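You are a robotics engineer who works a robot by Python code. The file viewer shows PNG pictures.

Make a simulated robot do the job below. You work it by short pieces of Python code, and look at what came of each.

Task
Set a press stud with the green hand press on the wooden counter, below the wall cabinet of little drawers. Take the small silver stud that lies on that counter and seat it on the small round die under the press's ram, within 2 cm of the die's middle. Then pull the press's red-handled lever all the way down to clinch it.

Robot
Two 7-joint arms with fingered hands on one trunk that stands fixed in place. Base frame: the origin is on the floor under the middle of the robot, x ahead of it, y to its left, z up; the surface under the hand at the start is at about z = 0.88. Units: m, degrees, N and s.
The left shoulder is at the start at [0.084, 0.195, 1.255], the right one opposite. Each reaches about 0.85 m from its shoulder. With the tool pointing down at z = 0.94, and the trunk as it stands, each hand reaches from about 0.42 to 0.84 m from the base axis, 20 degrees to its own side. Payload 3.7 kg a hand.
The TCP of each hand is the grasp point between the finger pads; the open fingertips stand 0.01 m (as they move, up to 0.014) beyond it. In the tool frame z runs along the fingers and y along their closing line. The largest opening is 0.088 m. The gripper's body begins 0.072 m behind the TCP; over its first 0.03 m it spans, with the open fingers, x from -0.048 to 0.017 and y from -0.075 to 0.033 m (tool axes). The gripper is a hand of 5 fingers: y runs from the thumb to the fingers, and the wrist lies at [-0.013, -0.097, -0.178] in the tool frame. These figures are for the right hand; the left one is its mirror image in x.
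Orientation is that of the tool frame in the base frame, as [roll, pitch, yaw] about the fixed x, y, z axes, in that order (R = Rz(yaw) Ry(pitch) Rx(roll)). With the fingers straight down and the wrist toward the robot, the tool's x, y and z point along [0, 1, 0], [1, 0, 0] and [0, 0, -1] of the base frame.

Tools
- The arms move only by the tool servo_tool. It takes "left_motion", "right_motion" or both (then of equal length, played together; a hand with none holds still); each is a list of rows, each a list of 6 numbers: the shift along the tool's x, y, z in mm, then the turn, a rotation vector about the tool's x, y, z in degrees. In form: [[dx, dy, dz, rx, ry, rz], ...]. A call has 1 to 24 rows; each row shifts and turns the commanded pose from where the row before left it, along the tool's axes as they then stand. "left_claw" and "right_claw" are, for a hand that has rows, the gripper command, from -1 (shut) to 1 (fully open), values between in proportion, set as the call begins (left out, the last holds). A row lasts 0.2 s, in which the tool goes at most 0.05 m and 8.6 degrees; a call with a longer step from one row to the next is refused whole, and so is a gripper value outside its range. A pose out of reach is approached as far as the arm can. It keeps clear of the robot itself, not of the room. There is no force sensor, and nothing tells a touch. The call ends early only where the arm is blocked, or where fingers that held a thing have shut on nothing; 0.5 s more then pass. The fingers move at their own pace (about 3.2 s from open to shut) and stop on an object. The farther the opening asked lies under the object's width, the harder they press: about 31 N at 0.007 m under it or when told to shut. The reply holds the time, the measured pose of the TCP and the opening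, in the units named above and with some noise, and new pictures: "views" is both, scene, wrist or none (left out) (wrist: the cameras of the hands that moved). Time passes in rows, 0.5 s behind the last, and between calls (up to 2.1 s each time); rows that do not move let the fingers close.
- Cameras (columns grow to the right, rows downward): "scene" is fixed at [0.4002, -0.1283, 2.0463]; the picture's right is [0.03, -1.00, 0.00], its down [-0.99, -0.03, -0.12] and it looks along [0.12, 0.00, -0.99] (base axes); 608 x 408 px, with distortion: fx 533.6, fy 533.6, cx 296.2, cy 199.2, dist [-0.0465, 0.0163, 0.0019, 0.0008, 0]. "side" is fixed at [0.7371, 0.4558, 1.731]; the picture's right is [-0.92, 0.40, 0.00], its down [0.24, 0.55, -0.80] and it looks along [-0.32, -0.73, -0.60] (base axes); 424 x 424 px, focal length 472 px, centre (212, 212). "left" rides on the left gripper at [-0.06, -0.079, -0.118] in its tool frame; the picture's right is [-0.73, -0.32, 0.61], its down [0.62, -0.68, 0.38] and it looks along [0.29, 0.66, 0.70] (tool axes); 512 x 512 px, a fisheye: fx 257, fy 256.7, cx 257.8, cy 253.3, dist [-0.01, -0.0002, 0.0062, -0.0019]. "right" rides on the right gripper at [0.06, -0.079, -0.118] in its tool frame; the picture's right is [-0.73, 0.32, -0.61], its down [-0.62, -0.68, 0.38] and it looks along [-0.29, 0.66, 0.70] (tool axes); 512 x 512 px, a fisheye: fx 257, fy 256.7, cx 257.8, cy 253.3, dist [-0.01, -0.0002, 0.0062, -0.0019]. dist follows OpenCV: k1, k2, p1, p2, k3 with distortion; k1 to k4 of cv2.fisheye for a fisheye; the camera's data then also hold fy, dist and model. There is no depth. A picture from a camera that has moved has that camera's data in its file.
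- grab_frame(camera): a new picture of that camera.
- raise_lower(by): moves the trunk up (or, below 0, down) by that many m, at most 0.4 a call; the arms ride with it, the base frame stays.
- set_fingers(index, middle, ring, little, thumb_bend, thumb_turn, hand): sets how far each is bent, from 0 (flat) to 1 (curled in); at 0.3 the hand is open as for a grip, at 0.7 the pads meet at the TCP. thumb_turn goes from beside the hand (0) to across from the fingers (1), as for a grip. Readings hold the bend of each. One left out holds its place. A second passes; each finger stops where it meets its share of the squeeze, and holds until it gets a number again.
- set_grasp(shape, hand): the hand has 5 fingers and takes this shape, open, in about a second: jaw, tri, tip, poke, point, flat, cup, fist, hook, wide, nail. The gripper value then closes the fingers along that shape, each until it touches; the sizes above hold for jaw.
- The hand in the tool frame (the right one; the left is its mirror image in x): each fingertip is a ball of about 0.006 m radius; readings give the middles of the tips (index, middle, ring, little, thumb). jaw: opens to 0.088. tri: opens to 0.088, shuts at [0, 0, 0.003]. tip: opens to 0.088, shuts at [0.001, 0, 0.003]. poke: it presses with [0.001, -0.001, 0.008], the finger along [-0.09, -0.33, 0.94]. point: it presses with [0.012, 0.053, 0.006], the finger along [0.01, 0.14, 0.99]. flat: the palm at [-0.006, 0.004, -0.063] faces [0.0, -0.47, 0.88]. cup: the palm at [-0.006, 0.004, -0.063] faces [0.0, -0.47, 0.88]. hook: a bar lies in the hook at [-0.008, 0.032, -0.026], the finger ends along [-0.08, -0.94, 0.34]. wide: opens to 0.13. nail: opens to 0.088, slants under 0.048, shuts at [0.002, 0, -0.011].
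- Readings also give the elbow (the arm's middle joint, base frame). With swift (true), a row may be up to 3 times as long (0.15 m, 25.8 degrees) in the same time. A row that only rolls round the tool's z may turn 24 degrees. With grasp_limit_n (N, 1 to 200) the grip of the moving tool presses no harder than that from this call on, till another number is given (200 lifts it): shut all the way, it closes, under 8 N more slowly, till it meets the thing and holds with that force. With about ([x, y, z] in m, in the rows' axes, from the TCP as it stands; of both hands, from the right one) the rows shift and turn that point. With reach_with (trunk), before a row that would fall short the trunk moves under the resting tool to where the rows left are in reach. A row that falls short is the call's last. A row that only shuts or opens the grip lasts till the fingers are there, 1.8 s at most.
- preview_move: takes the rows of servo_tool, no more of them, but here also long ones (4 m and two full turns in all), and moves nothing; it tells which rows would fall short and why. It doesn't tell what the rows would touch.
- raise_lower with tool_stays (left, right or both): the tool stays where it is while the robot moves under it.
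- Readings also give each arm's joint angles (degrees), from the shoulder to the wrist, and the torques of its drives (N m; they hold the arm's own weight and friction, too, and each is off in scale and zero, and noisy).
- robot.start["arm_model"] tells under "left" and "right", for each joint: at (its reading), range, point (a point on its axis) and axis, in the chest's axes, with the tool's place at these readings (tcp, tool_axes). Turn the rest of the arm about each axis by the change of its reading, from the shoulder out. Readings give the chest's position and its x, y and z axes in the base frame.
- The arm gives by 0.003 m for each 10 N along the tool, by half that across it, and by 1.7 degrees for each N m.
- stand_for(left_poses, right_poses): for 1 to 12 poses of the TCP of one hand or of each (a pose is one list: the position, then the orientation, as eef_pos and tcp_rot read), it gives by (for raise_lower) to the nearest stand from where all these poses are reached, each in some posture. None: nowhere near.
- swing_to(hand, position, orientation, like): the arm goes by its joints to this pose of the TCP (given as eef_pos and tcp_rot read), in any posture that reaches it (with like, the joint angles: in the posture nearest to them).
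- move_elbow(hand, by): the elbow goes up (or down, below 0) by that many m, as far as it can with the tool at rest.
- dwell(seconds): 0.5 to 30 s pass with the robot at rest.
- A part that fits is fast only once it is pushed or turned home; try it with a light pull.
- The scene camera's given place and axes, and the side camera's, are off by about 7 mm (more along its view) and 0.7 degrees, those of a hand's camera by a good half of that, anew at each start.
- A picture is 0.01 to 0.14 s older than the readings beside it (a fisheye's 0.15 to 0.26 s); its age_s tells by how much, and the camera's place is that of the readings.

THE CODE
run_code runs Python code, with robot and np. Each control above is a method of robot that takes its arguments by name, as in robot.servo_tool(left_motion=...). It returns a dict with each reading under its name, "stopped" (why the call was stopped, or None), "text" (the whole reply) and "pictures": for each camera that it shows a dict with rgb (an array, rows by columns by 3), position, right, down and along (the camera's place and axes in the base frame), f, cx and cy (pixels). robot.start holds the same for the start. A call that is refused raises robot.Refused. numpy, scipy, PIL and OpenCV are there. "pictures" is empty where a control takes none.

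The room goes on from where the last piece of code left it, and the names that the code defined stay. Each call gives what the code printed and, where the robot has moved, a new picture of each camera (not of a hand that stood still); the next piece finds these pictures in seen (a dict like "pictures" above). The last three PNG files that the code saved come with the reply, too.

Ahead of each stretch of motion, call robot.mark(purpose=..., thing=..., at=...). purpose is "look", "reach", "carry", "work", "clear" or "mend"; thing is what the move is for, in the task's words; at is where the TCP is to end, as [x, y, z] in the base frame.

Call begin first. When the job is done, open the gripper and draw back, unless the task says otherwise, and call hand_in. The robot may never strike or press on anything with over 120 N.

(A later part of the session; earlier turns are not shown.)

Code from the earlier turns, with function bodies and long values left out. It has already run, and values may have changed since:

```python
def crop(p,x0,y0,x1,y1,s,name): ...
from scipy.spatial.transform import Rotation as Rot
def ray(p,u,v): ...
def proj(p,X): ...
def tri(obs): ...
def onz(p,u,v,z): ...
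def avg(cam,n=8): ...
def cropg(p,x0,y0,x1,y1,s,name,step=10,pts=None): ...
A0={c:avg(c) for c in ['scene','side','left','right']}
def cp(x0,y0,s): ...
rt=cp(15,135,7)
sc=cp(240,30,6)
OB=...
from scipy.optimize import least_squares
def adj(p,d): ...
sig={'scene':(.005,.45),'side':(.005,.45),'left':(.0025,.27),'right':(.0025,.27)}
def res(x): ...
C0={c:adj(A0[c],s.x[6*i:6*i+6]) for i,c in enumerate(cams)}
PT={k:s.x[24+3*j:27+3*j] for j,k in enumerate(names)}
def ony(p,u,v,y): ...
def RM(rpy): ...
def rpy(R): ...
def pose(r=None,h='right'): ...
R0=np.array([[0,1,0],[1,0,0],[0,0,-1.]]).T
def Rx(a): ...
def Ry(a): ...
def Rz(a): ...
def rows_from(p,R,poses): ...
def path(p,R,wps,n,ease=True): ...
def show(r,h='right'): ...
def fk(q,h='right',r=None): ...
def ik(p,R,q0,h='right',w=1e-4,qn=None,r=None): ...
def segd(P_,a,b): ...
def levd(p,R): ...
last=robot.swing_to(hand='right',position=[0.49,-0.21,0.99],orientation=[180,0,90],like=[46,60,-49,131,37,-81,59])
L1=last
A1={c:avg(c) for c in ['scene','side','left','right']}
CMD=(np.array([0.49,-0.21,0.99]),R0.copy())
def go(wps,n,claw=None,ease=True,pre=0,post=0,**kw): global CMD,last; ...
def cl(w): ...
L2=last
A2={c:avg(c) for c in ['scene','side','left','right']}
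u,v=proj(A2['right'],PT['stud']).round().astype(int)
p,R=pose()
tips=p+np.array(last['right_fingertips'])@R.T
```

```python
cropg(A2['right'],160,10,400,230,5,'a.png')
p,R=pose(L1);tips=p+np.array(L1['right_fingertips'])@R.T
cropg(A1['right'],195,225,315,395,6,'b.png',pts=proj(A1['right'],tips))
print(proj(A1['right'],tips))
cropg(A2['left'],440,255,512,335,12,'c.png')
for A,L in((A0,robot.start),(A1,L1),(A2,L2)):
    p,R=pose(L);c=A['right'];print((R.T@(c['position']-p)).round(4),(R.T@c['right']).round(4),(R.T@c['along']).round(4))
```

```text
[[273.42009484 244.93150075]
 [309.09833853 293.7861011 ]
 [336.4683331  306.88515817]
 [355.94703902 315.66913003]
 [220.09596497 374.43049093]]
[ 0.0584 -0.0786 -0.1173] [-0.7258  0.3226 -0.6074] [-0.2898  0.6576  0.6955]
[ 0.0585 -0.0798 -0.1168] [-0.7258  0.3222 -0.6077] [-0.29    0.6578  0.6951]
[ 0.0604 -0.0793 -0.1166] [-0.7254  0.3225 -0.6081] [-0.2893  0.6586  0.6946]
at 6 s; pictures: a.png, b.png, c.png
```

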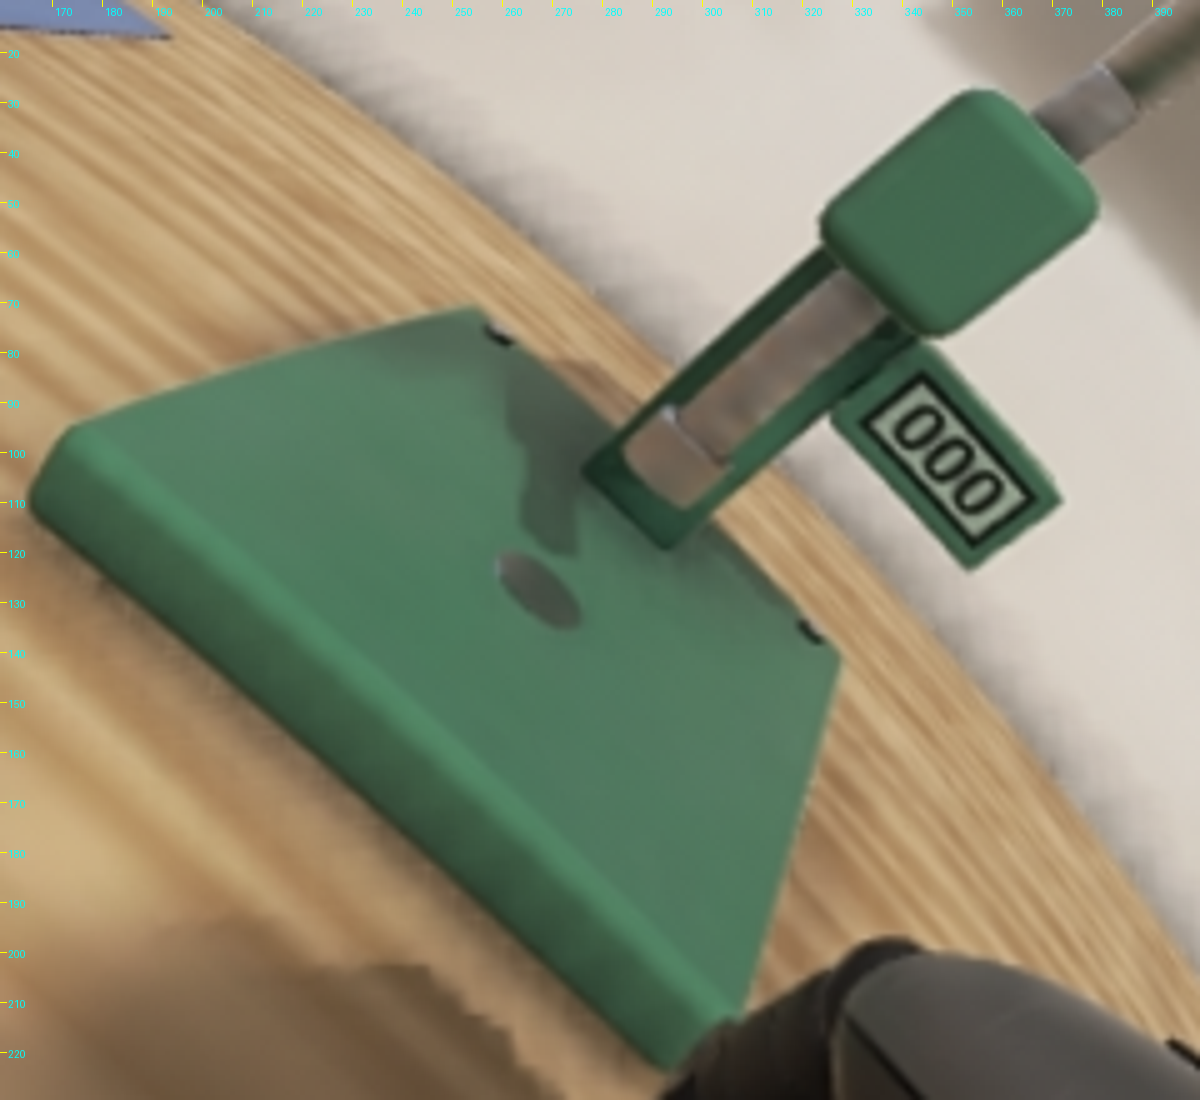

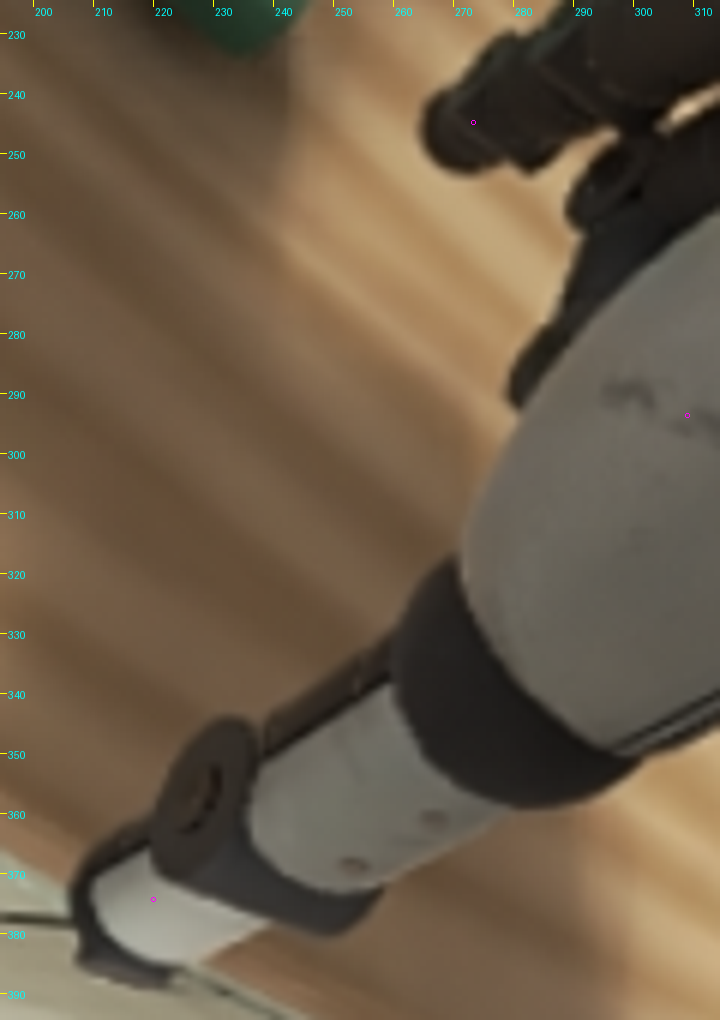

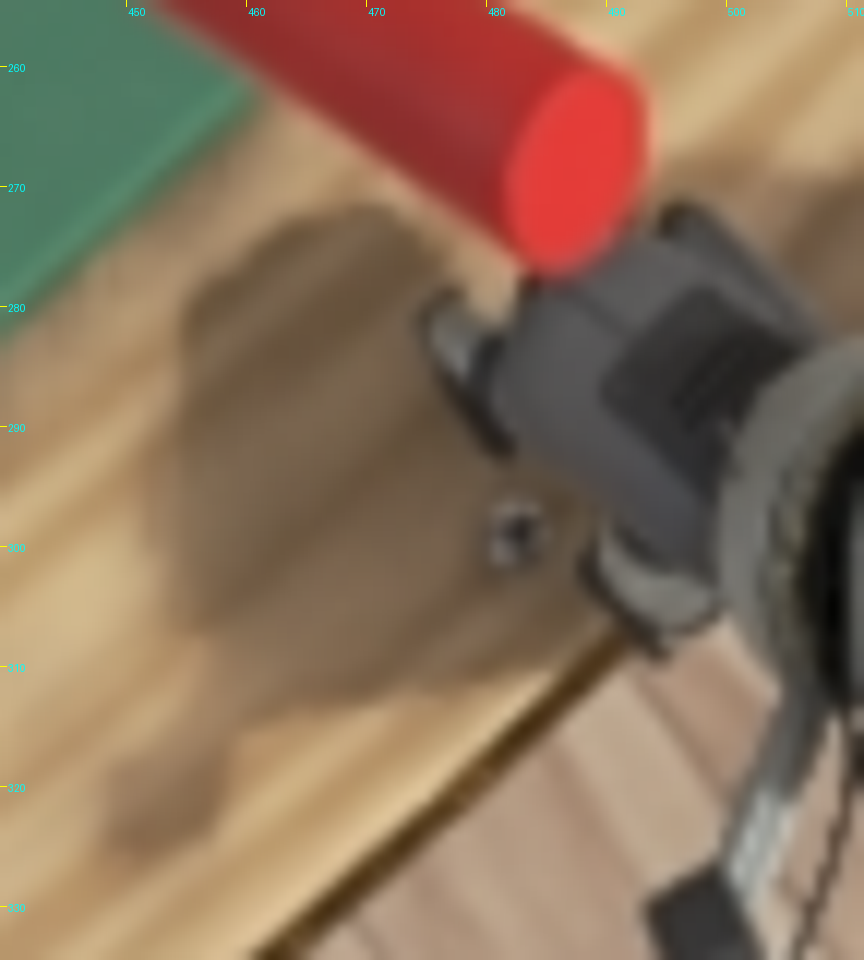

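```python
g=robot.grab_frame(camera='right');print([k for k in g.keys()]);print(g['pictures']['right']['position'],A2['right']['position'],seen['right']['position'])
r1=cp(120,30,5);r2=cp(160,10,5)
V={'scene':A0['scene'],'side':A0['side'],'left':A0['left'],'right':A0['right'],'r1':A1['right'],'r2':A2['right']}
VL={'right':robot.start,'r1':L1,'r2':L2}
OB['stud'].update(r1=(164.0,301.3),r2=(226.0,306.7))
OB['studtop']=dict(r1=(166.7,299.9),r2=(231.6,304.7))
OB['die'].update(r1=r1(492,598),r2=r2(539,590))
OB['ramtop'].update(r1=r1(956,114),r2=r2(1119,86))
OB['rambot']=dict(r1=r1(575,500),r2=r2(659,478))
OB['screw'].update(r1=r1(517,332),r2=r2(501,331))
OB['screw2']=dict(right=rt(911,418),r1=r1(810,592),r2=r2(813,629))
OB['cnt']=dict(r1=r1(884,446),r2=r2(949,460),right=rt(829,353),scene=sc(469,320))
OB['spool'].update(r1=cp(190,180,5)(936,851))
TIP=[('r1',L1['right_fingertips'][0],(272.6,245.6)),('r2',L2['right_fingertips'][0],(271.7,268.3)),('r2',L2['right_fingertips'][4],(251.8,322)),('r1',L1['right_fingertips'][4],(218,373))]
def ba(usetip=True,verbose=True):
    names=[k for k in OB if len(OB[k])>1];rv=list(VL)
    def cams_(x):
        C={};r=[]
        for i,c in enumerate(['scene','side','left']):
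            d=x[6*i:6*i+6];C[c]=adj(V[c],d);r+=list(d[:3]/sig[c][0])+list(d[3:]/np.radians(sig[c][1]))
        m=x[18:24];r+=list(m[:3]/.0025)+list(m[3:]/np.radians(.27))
        Cm={}
        for i,c in enumerate(rv):
            R=pose(VL[c])[1];e=x[24+6*i:30+6*i];r+=list(e[:3]/.0005)+list(e[3:]/np.radians(.08))
            Cm[c]=adj(V[c],np.r_[R@m[:3],R@m[3:]]);C[c]=adj(Cm[c],e)
        return C,Cm,r
    n0=24+6*len(rv)
    def res(x):
        C,Cm,r=cams_(x)
        for j,k in enumerate(names):
            X=x[n0+3*j:n0+3+3*j]
            for c,uv in OB[k].items(): r+=list((proj(C[c],X)-uv)/(0.4 if k not in('levroot','hstart','cFL','cFR','cBL','cBR') else 1.5))
        if usetip:
            for c,t,uv in TIP:
                p,R=pose(VL[c]);r+=list((proj(Cm[c],p+R@np.array(t))-uv)/2)
        return np.array(r)
    x0=np.r_[np.zeros(n0),np.concatenate([tri([(V[c],*uv) for c,uv in OB[k].items()])[0] for k in names])]
    s=least_squares(res,x0,loss='soft_l1',x_scale='jac');C,Cm,_=cams_(s.x)
    cov=np.linalg.inv(s.jac.T@s.jac);sd_=np.sqrt(np.diag(cov))
    PT={k:s.x[n0+3*j:n0+3+3*j] for j,k in enumerate(names)}
    print('mount',s.x[18:21].round(4),np.degrees(s.x[21:24]).round(2))
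    for j,k in enumerate(names):
        if verbose or k in('stud','studtop','die'):print(k,PT[k].round(4),(sd_[n0+3*j:n0+3+3*j]*1000).round(1),{c:(proj(C[c],PT[k])-uv).round(1).tolist() for c,uv in OB[k].items()})
    return C,PT,s.x[18:24]
ba(False,False)
C,PT,MNT=ba()
```

```text
['stopped', 'text', 'taken', 'pictures']
[ 0.4167 -0.1216  1.0282] [ 0.4167 -0.1216  1.0282] [ 0.4167 -0.1216  1.0282]
mount [-0.0004 -0.0037 -0.0002] [ 0.04 -0.05  0.02]
stud [ 0.4961 -0.181   0.8787] [3.1 2.2 2.7] {'side': [0.0, -0.1], 'scene': [-0.1, -0.3], 'right': [-0.1, 0.1], 'left': [-0.3, 0.0], 'r1': [-0.0, -0.2], 'r2': [0.0, 0.2]}
die [ 0.6953 -0.1187  0.9028] [3.2 2.2 2.5] {'side': [0.3, 0.2], 'right': [-0.1, -0.2], 'left': [0.1, -0.5], 'r1': [0.1, 0.2], 'r2': [-0.0, -0.1]}
studtop [ 0.4965 -0.1816  0.8849] [3.3 2.3 3.2] {'r1': [0.0, -0.2], 'r2': [-0.0, 0.2]}
mount [-0.0011 -0.0013 -0.0009] [ 0.   -0.07 -0.04]
stud [ 0.4986 -0.1816  0.8794] [1.6 1.2 2.3] {'side': [0.0, -0.1], 'scene': [-0.0, -0.3], 'right': [-0.1, 0.1], 'left': [-0.3, 0.1], 'r1': [-0.0, -0.2], 'r2': [0.0, 0.2]}
die [ 0.6978 -0.1191  0.9037] [2.  1.3 2.1] {'side': [0.3, 0.3], 'right': [-0.1, -0.2], 'left': [0.1, -0.5], 'r1': [0.1, 0.2], 'r2': [-0.0, -0.1]}
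hend [ 0.5037 -0.1207  1.2254] [1.4 1.2 1.8] {'side': [-0.1, 0.1], 'right': [-0.2, 0.1], 'left': [0.1, -0.1], 'scene': [-0.1, -0.1]}
ramtop [ 0.6976 -0.1198  1.0785] [1.8 1.3 1.8] {'side': [0.1, -0.1], 'right': [0.2, -0.2], 'r1': [-0.2, -0.3], 'r2': [0.1, 0.4]}
cFL [ 0.6196 -0.032   0.9012] [2.6 2.4 4.8] {'side': [0.2, -0.0], 'right': [-0.4, 0.0], 'left': [-0.6, 0.3], 'scene': [0.8, -0.5]}
cFR [ 0.6194 -0.208   0.9007] [2.7 2.8 5.2] {'side': [0.1, -0.1], 'right': [0.5, 0.2], 'scene': [-0.5, -0.0]}
cBR [ 0.8439 -0.2072  0.9058] [ 7.8  3.3 14. ] {'right': [0.7, 0.0], 'scene': [-0.4, 0.3]}
cBL [ 0.8417 -0.0291  0.9107] [12.2  3.3 26.5] {'left': [-0.5, -0.1], 'scene': [0.2, 0.3]}
screw [ 0.8276 -0.0483  0.9067] [2.4 1.6 2.3] {'left': [-0.0, 0.6], 'scene': [-0.1, -0.1], 'r1': [0.2, 0.0], 'r2': [0.0, 0.0]}
colBL [ 0.8259 -0.1023  1.0488] [2.1 1.6 2.3] {'side': [-0.2, -0.0], 'scene': [0.2, 0.6], 'left': [-0.2, 0.0], 'right': [-0.1, -0.1]}
colBR [ 0.8275 -0.136   1.0469] [2.1 1.7 2.3] {'scene': [-0.5, 0.1], 'left': [0.1, -0.1], 'right': [0.5, 0.1], 'side': [0.0, -0.0]}
bob [ 0.648  -0.4632  0.8915] [2.  2.  2.9] {'side': [0.1, 0.0], 'right': [-0.1, -0.1], 'left': [-0.0, 0.1], 'scene': [0.3, -0.1]}
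spool [ 0.5884 -0.4654  0.9281] [1.9 1.8 2.2] {'side': [-0.1, -0.1], 'right': [-0.1, 0.4], 'scene': [0.0, 0.1], 'r1': [-0.0, -0.3]}
levroot [ 0.7612 -0.1194  1.0752] [2.8 2.4 3.7] {'side': [-0.9, -0.1], 'right': [-1.3, -0.2], 'left': [0.5, -0.0], 'scene': [0.2, 0.2]}
hstart [ 0.5795 -0.1207  1.1745] [2.2 2.  3.1] {'side': [-0.8, 0.2], 'right': [-2.1, 0.0], 'left': [0.3, -0.5], 'scene': [0.2, -0.1]}
studtop [ 0.4991 -0.1822  0.8857] [1.8 1.3 2.9] {'r1': [0.0, -0.2], 'r2': [-0.0, 0.2]}
rambot [ 0.6941 -0.1197  0.9456] [3.5 1.3 2.3] {'r1': [0.1, 0.3], 'r2': [-0.1, -0.3]}
screw2 [ 0.8296 -0.1887  0.9059] [3.2 1.7 2.4] {'right': [0.3, 0.5], 'r1': [-0.3, 0.1], 'r2': [0.1, -0.3]}
cnt [ 0.767  -0.1661  0.9867] [2.  1.5 2. ] {'r1': [-0.1, 0.2], 'r2': [0.1, -0.2], 'right': [-0.0, -0.0], 'scene': [0.1, -0.1]}
at 6 s; pictures: none, as the robot has not moved
```

```python
def camR(c,L=None):
    R=pose(L)[1];return adj(c,np.r_[R@MNT[:3],R@MNT[3:]])
go([((0.4990,-0.1828,0.879),R0)],6)
L3=last
A3={c:avg(c) for c in ['side','right']}
c=camR(A3['right']);p,R=pose();tips=p+np.array(last['right_fingertips'])@R.T
cropg(c,225,250,305,350,11,'a.png',pts=proj(c,np.vstack([tips,PT['stud'],PT['studtop']])))
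cropg(A3['side'],175,300,225,345,18,'b.png',5,pts=proj(C['side'],tips))
```

```text
t 7.6 stopped None
  eef_pos [0.4994, -0.1834, 0.8792]
  tcp_rot [179.9, 0.0, 89.9]
  gripper_width 0.0262
  shape nail
  bend [0.7, 0.93, 0.95, 0.96, 0.5, 1.0]
  fingertips [[0.0015, 0.0197, -0.0109], [-0.0079, -0.0033, -0.0391], [-0.0214, -0.0057, -0.0461], [-0.03, -0.0067, -0.0516], [0.0012, -0.0203, -0.0115]]
  joint angles [36.3, 51.2, -55.3, 119.7, 20.4, -72.1, 61.1]
  joint torques [10.55, 6.03, 6.92, 4.36, -0.29, 0.15, -0.03]
  elbow [0.2097, -0.4421, 1.0675]
  chest [0.065, 0.0009, 1.2579]
  err mm [ 0.4 -0.6  0.2] deg [-0.  -0.1 -0.1]
at 8 s; pictures: scene, right, side, a.png, b.png
```

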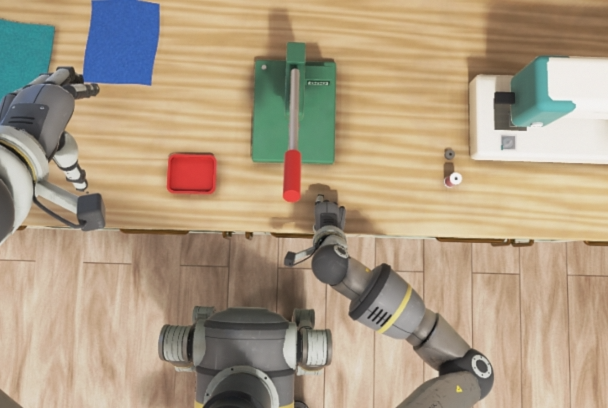

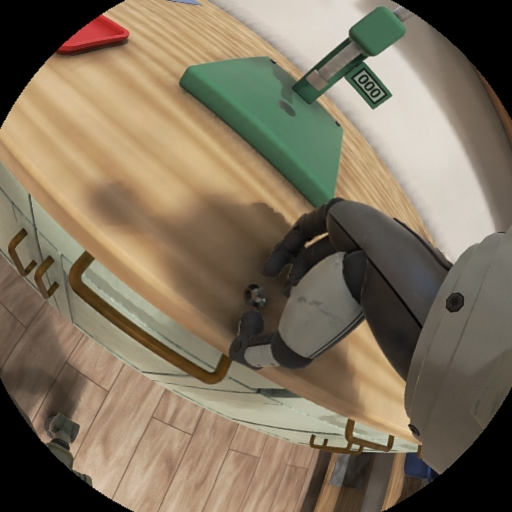

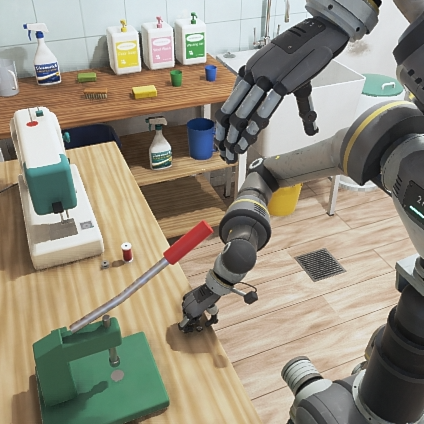

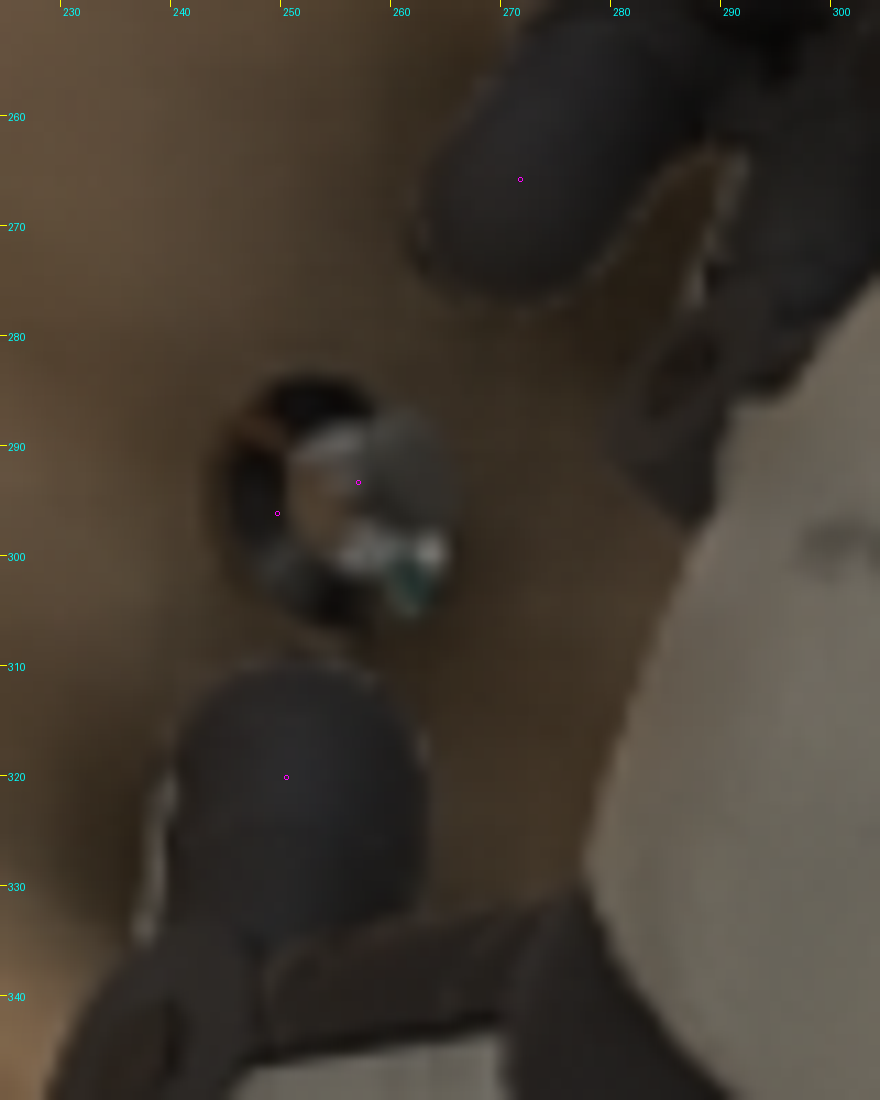

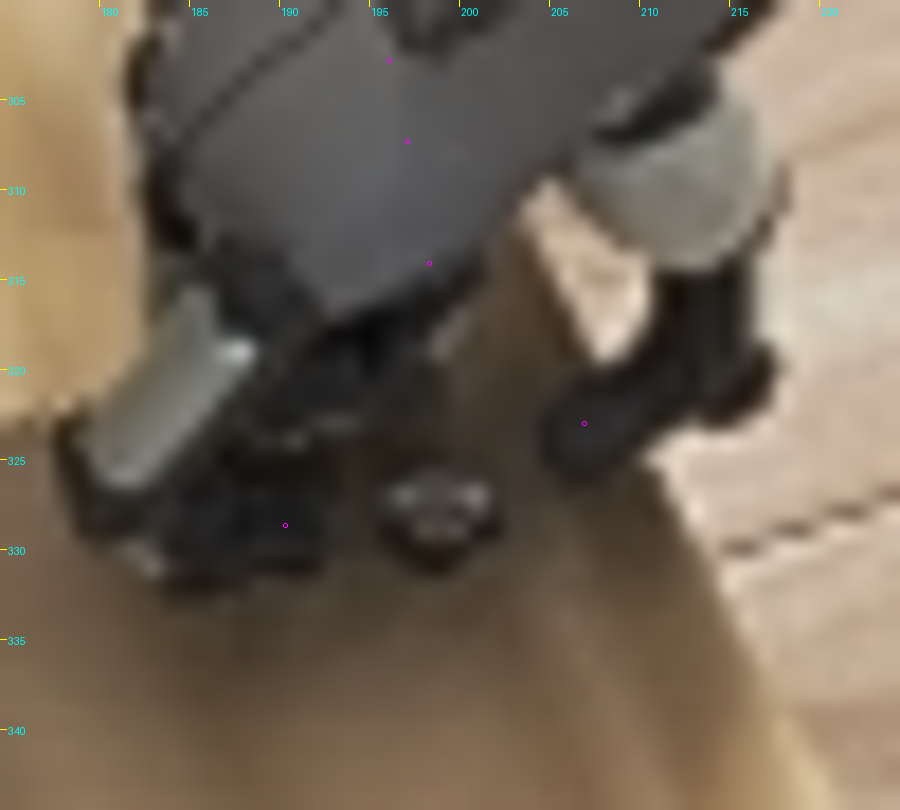

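```python
A3b={c:avg(c) for c in ['side','right']}
print(A3b['right']['position'],A3['right']['position'],A3b['right']['age_s'],A3['right']['age_s'])
def bright(c,g=0.6):
    q=dict(c);q['rgb']=(255*(c['rgb']/255.)**g).astype(np.uint8);return q
cropg(bright(A3b['right']),235,272,280,317,20,'a.png',5)
cropg(A3b['right'],250,0,420,140,7,'b.png')
for A,L in((A3,L3),(A3b,L3)):
    p,R=pose(L);c=A['right'];print((R.T@(c['position']-p)).round(4),(R.T@c['right']).round(4),(R.T@c['along']).round(4))
```

```text
[ 0.4194 -0.1241  0.9957] [ 0.4194 -0.1241  0.9957] 0.201 0.201
[ 0.0592 -0.0799 -0.1166] [-0.7241  0.3236 -0.6089] [-0.2901  0.658   0.6948]
[ 0.0592 -0.0799 -0.1166] [-0.7241  0.3236 -0.6089] [-0.2901  0.658   0.6948]
at 8 s; pictures: a.png, b.png
```

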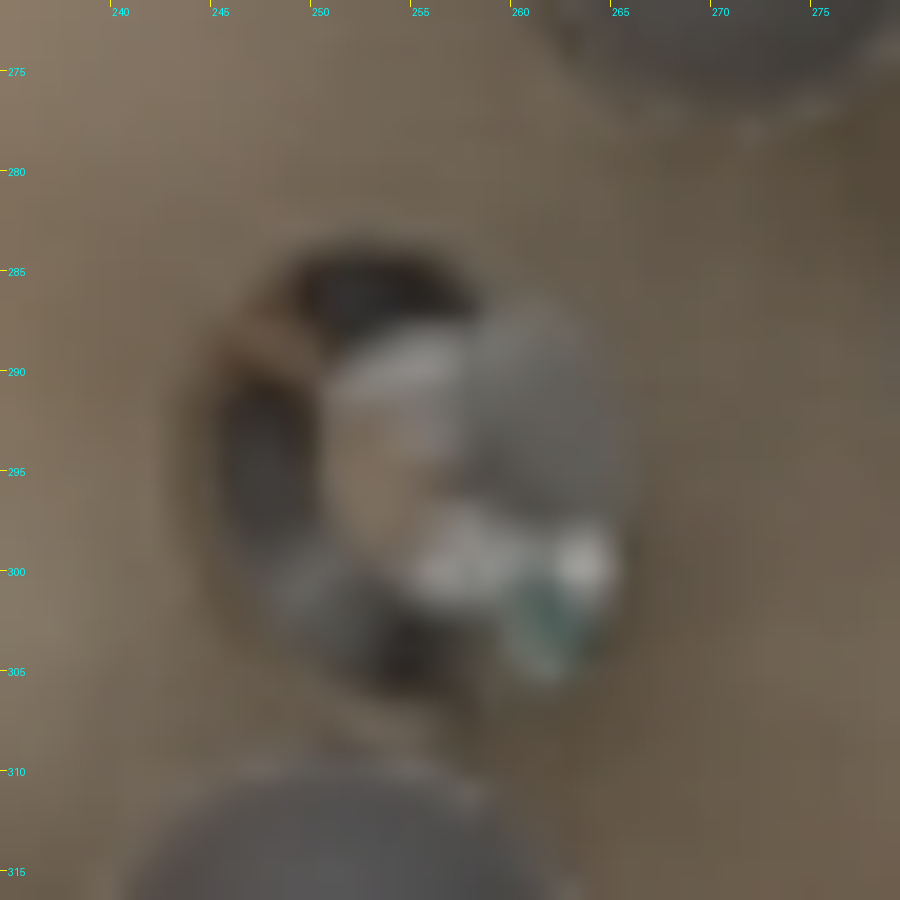

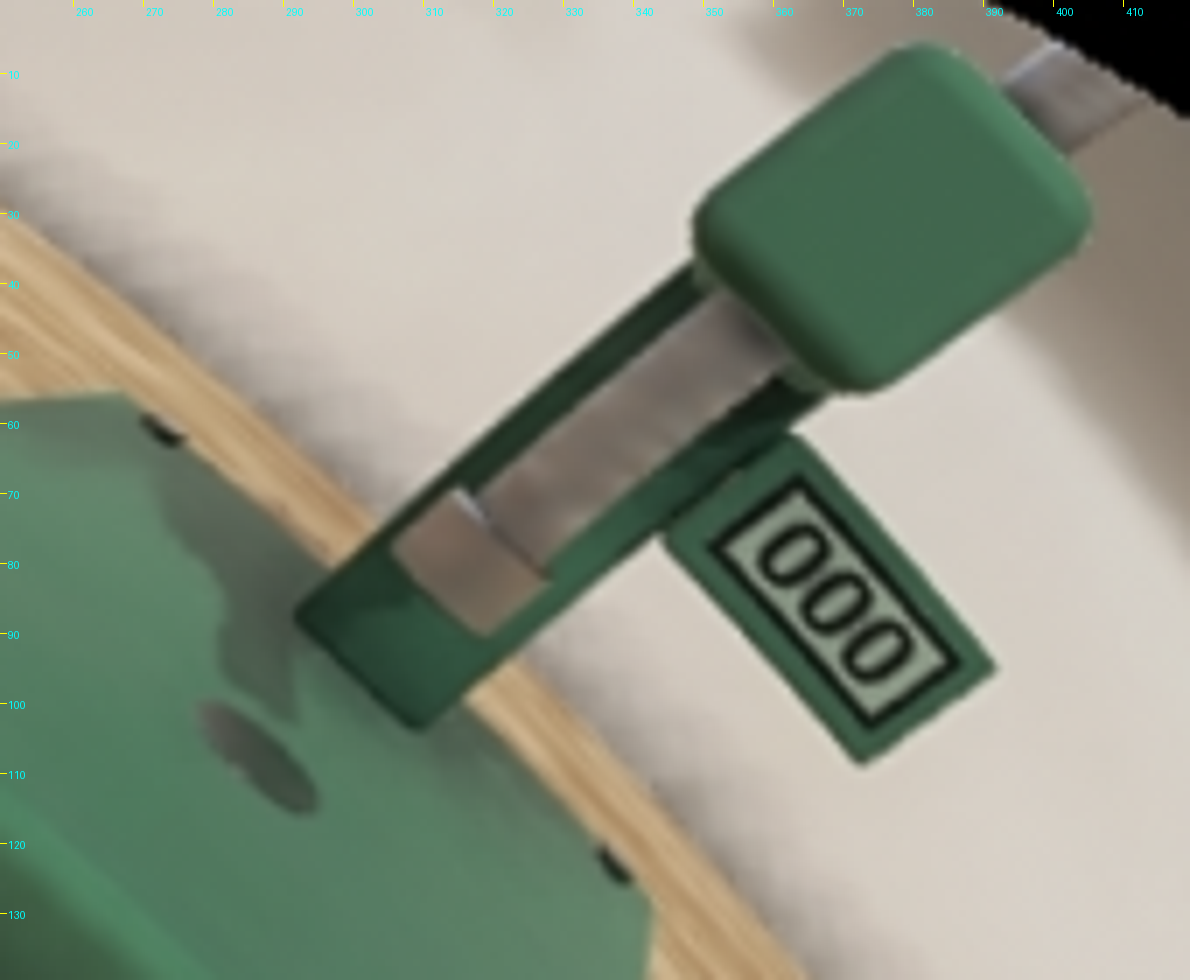

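```python
r3=cp(250,0,7)
V['r3']=A3['right'];VL['r3']=L3
OB['stud'].update(r3=(254.7,294.9));OB['studtop'].update(r3=(261.9,292.3))
OB['die'].update(r3=r3(258,757));OB['rambot'].update(r3=r3(440,590));OB['screw'].update(r3=r3(163,428));OB['screw2'].update(r3=r3(616,863));OB['cnt'].update(r3=r3(835,602))
offs=[];Ms=[]
raw={'right':A0['right'],'r1':A1['right'],'r2':A2['right'],'r3':A3['right']}
for k,L in VL.items():
    p,R=pose(L);c=raw[k];offs.append(R.T@(c['position']-p));Ms.append(R.T@np.array([c['right'],c['down'],c['along']]).T)
OFF=np.mean(offs+[np.array([.06,-.079,-.118])],0);MC=Rot.from_matrix(np.array(Ms)).mean().as_matrix();print(OFF)
def fuse(c,L):
    p,R=pose(L);q=dict(c);M=Rot.from_matrix(np.array([R@MC,np.array([c['right'],c['down'],c['along']]).T])).mean().as_matrix()
    q['position']=(c['position']+p+R@OFF)/2;q['right'],q['down'],q['along']=M.T;return q
for k in VL:V[k]=fuse(raw[k],VL[k])
TIP+= [('r3',L3['right_fingertips'][0],(271.3,267.7)),('r3',L3['right_fingertips'][4],(251.8,322))]
C,PT,MNT=ba()
p,R=pose();print(R.T@(PT['stud']-p),R.T@(PT['studtop']-p))
def camR(c,L=None):
    L=L or last;R=pose(L)[1];return adj(fuse(c,L),np.r_[R@MNT[:3],R@MNT[3:]])
```

```text
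[ 0.0592825  -0.0793229  -0.11707326]
mount [-0.0004 -0.0014 -0.0011] [-0.06 -0.11 -0.01]
stud [ 0.4983 -0.1812  0.8827] [1.3 1.1 2.1] {'side': [0.1, -0.3], 'scene': [-0.1, -0.3], 'right': [-0.2, -0.1], 'left': [-0.3, 0.0], 'r1': [0.1, -0.2], 'r2': [0.3, 0.1], 'r3': [-0.3, 0.1]}
die [ 0.6969 -0.1192  0.9058] [1.7 1.2 1.8] {'side': [0.2, 0.2], 'right': [-0.1, -0.1], 'left': [0.2, -0.5], 'r1': [0.2, 0.2], 'r2': [-0.0, -0.2], 'r3': [-0.1, 0.0]}
hend [ 0.5032 -0.1206  1.2264] [1.2 1.2 1.7] {'side': [-0.0, 0.1], 'right': [-0.2, 0.0], 'left': [0.1, -0.1], 'scene': [-0.0, -0.1]}
ramtop [ 0.6968 -0.1197  1.0797] [1.6 1.2 1.6] {'side': [0.1, 0.0], 'right': [0.2, -0.1], 'r1': [-0.1, -0.3], 'r2': [0.1, 0.3]}
cFL [ 0.6189 -0.0322  0.9032] [2.4 2.3 4.7] {'side': [0.2, -0.0], 'right': [-0.5, 0.0], 'left': [-0.6, 0.3], 'scene': [0.8, -0.4]}
cFR [ 0.6188 -0.2077  0.9029] [2.6 2.7 5.1] {'side': [0.1, -0.1], 'right': [0.5, 0.2], 'scene': [-0.5, -0.0]}
cBR [ 0.8427 -0.207   0.908 ] [ 7.7  3.2 13.9] {'right': [0.7, 0.0], 'scene': [-0.4, 0.3]}
cBL [ 0.8408 -0.0293  0.912 ] [12.1  3.2 26.5] {'left': [-0.5, -0.1], 'scene': [0.2, 0.3]}
screw [ 0.8269 -0.0486  0.9081] [2.2 1.4 2. ] {'left': [-0.0, 0.5], 'scene': [-0.0, -0.1], 'r1': [0.1, 0.1], 'r2': [-0.1, 0.1], 'r3': [0.1, -0.2]}
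colBL [ 0.8247 -0.1023  1.0503] [1.9 1.5 2. ] {'side': [-0.2, -0.0], 'scene': [0.2, 0.6], 'left': [-0.2, 0.0], 'right': [-0.1, -0.1]}
colBR [ 0.8263 -0.1358  1.0485] [1.9 1.6 2.1] {'scene': [-0.6, 0.1], 'left': [0.1, -0.1], 'right': [0.5, 0.1], 'side': [-0.0, -0.0]}
bob [ 0.6472 -0.4621  0.8939] [1.9 1.8 2.7] {'side': [0.1, 0.0], 'right': [-0.1, -0.1], 'left': [-0.0, 0.1], 'scene': [0.3, -0.1]}
spool [ 0.5879 -0.4643  0.9301] [1.7 1.6 2. ] {'side': [-0.1, 0.0], 'right': [-0.1, 0.4], 'scene': [0.0, 0.1], 'r1': [0.0, -0.2]}
levroot [ 0.7602 -0.1193  1.0766] [2.6 2.3 3.6] {'side': [-0.9, -0.1], 'right': [-1.3, -0.2], 'left': [0.5, 0.0], 'scene': [0.2, 0.2]}
hstart [ 0.579  -0.1206  1.1756] [2.1 1.9 3. ] {'side': [-0.7, 0.2], 'right': [-2.0, 0.0], 'left': [0.3, -0.5], 'scene': [0.2, -0.1]}
studtop [ 0.4984 -0.1816  0.8891] [1.5 1.2 2.2] {'r1': [-0.0, -0.2], 'r2': [0.1, 0.1], 'r3': [-0.1, -0.0]}
rambot [ 0.6941 -0.1196  0.9469] [2.7 1.2 1.8] {'r1': [0.2, 0.3], 'r2': [-0.3, -0.3], 'r3': [0.1, 0.0]}
screw2 [ 0.8288 -0.1889  0.9076] [3.1 1.5 2.1] {'right': [0.4, 0.6], 'r1': [-0.2, 0.2], 'r2': [0.1, -0.2], 'r3': [-0.0, -0.3]}
cnt [ 0.766  -0.1659  0.9883] [1.8 1.3 1.7] {'r1': [-0.1, 0.2], 'r2': [0.1, -0.2], 'right': [-0.0, -0.0], 'scene': [0.0, -0.0], 'r3': [-0.0, 0.0]}
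[ 0.00221914 -0.00111636 -0.00350584] [ 0.00179177 -0.00096387 -0.00990035]
at 8 s; pictures: none, as the robot has not moved
```

```python
go([((0.4987,-0.1826,0.8747),R0)],2)
L4=last
c=camR(avg('right'));p,R=pose();tips=p+np.array(last['right_fingertips'])@R.T
cropg(bright(c),225,250,305,350,10,'a.png',pts=proj(c,np.vstack([tips,PT['stud'],PT['studtop']])))
```

```text
t 8.1 stopped None
  eef_pos [0.4989, -0.1824, 0.8754]
  tcp_rot [179.8, 0.0, 89.9]
  gripper_width 0.0262
  shape nail
  bend [0.7, 0.93, 0.95, 0.96, 0.5, 1.0]
  fingertips [[0.0015, 0.0197, -0.0109], [-0.0079, -0.0033, -0.0391], [-0.0214, -0.0057, -0.0461], [-0.03, -0.0067, -0.0516], [0.0012, -0.0203, -0.0115]]
  joint angles [36.0, 50.9, -55.4, 119.3, 19.9, -71.8, 61.2]
  joint torques [9.45, 4.94, 6.1, 3.45, -0.35, 0.25, -0.03]
  elbow [0.2124, -0.4387, 1.063]
  chest [0.0648, 0.0009, 1.258]
  err mm [0.2 0.2 0.7] deg [-0.  -0.2 -0.1]
at 8 s; pictures: scene, right, side, a.png
```

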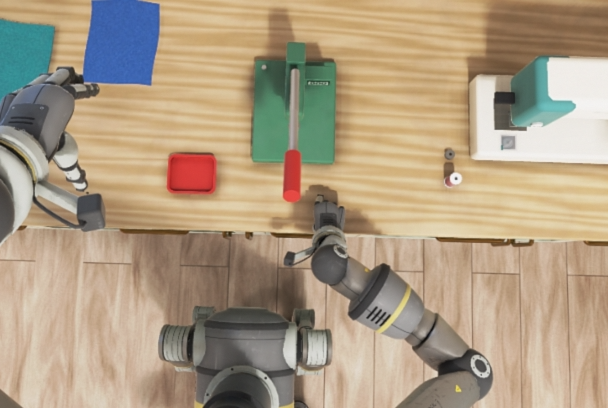

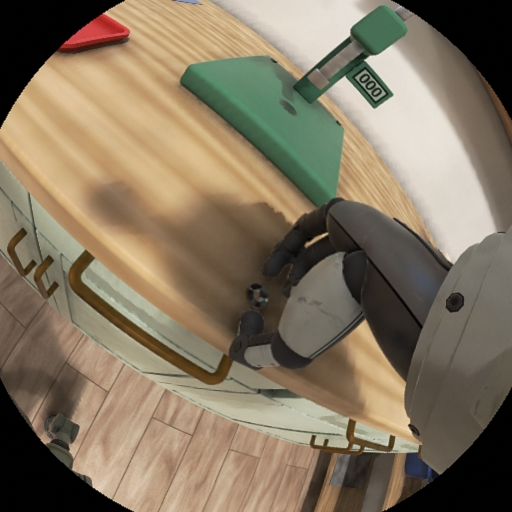

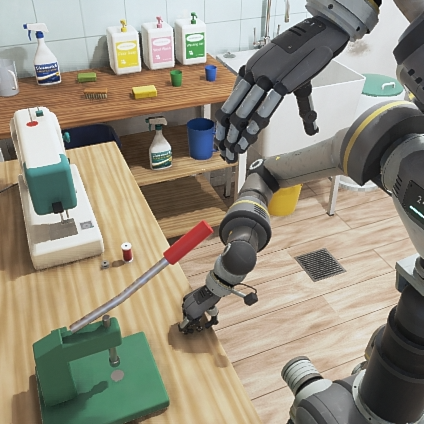

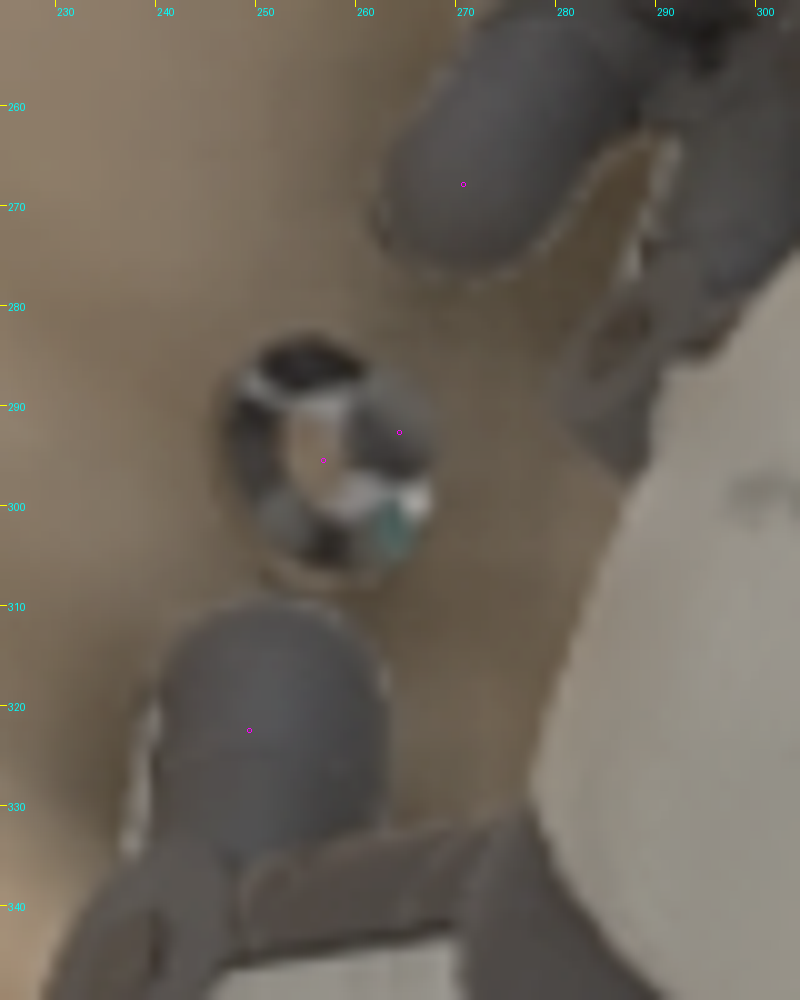

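```python
last=robot.servo_tool(right_motion=[[0]*6],right_claw=-1,grasp_limit_n=5);show(last)
def handview(name='a.png',extra=None,box=(225,250,305,350),s=10):
    c=camR(avg('right'));p,R=pose();tips=p+np.array(last['right_fingertips'])@R.T
    cropg(bright(c),*box,s,name,pts=proj(c,tips if extra is None else np.vstack([tips,extra])));return c
c=handview()
```

```text
t 9.6 stopped None
  eef_pos [0.4986, -0.1823, 0.8751]
  tcp_rot [179.9, 0.0, 89.9]
  gripper_width 0.0098
  shape nail
  bend [0.74, 0.96, 0.97, 0.98, 0.5, 1.0]
  fingertips [[0.0033, 0.0088, -0.0111], [-0.0073, -0.0031, -0.0434], [-0.0205, -0.0063, -0.0496], [-0.0295, -0.0067, -0.0543], [0.0015, -0.0148, -0.0119]]
  joint angles [35.9, 50.8, -55.4, 119.2, 19.9, -71.8, 61.2]
  joint torques [10.19, 5.61, 6.28, 3.98, -0.07, 0.13, -0.08]
  elbow [0.2139, -0.437, 1.0638]
  chest [0.0647, 0.0009, 1.258]
at 10 s; pictures: scene, right, side, a.png
```

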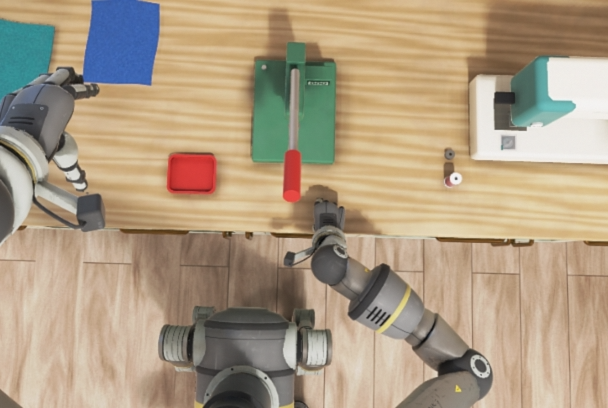

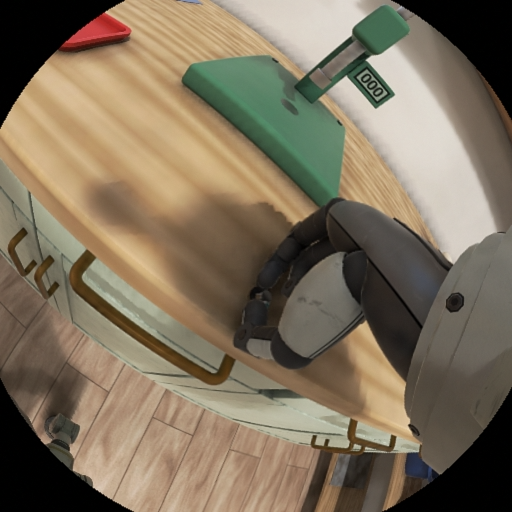

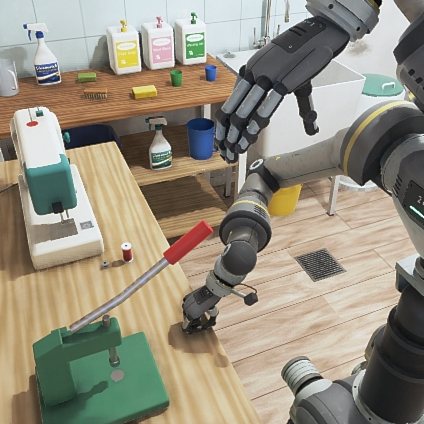

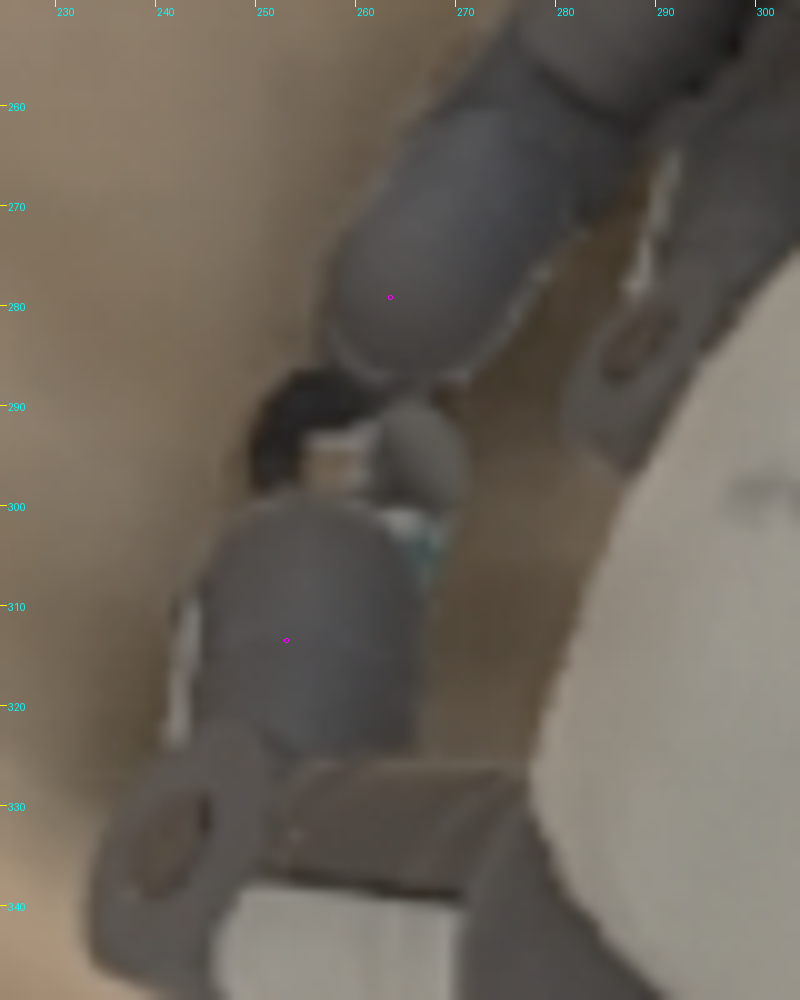

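```python
robot.mark(purpose="carry",thing="small silver stud",at=[0.699,-0.12,0.905])
go([((0.4987,-0.1826,0.9227),R0)],6,ease=False)
L5=last
c5=handview()
s5=avg('side');p,R=pose();tips=p+np.array(last['right_fingertips'])@R.T
cropg(s5,170,280,230,335,15,'b.png',5,pts=proj(C['side'],tips))
```

```text
t 11.2 stopped None
  eef_pos [0.4985, -0.1825, 0.9221]
  tcp_rot [179.9, 0.0, 89.9]
  gripper_width 0.0094
  shape nail
  bend [0.74, 0.98, 0.99, 1.0, 0.5, 1.0]
  fingertips [[0.0033, 0.0088, -0.0098], [-0.0071, -0.0029, -0.0467], [-0.021, -0.0049, -0.0509], [-0.03, -0.0053, -0.0561], [0.0015, -0.0148, -0.0119]]
  joint angles [39.2, 52.3, -52.5, 124.4, 25.1, -77.8, 60.1]
  joint torques [10.97, 5.46, 6.87, 3.71, -0.32, 0.15, -0.1]
  elbow [0.216, -0.4466, 1.0726]
  chest [0.0647, 0.0009, 1.258]
  err mm [-0.2  0.1 -0.6] deg [-0.  -0.1 -0.1]
at 11 s; pictures: scene, right, side, a.png, b.png
```

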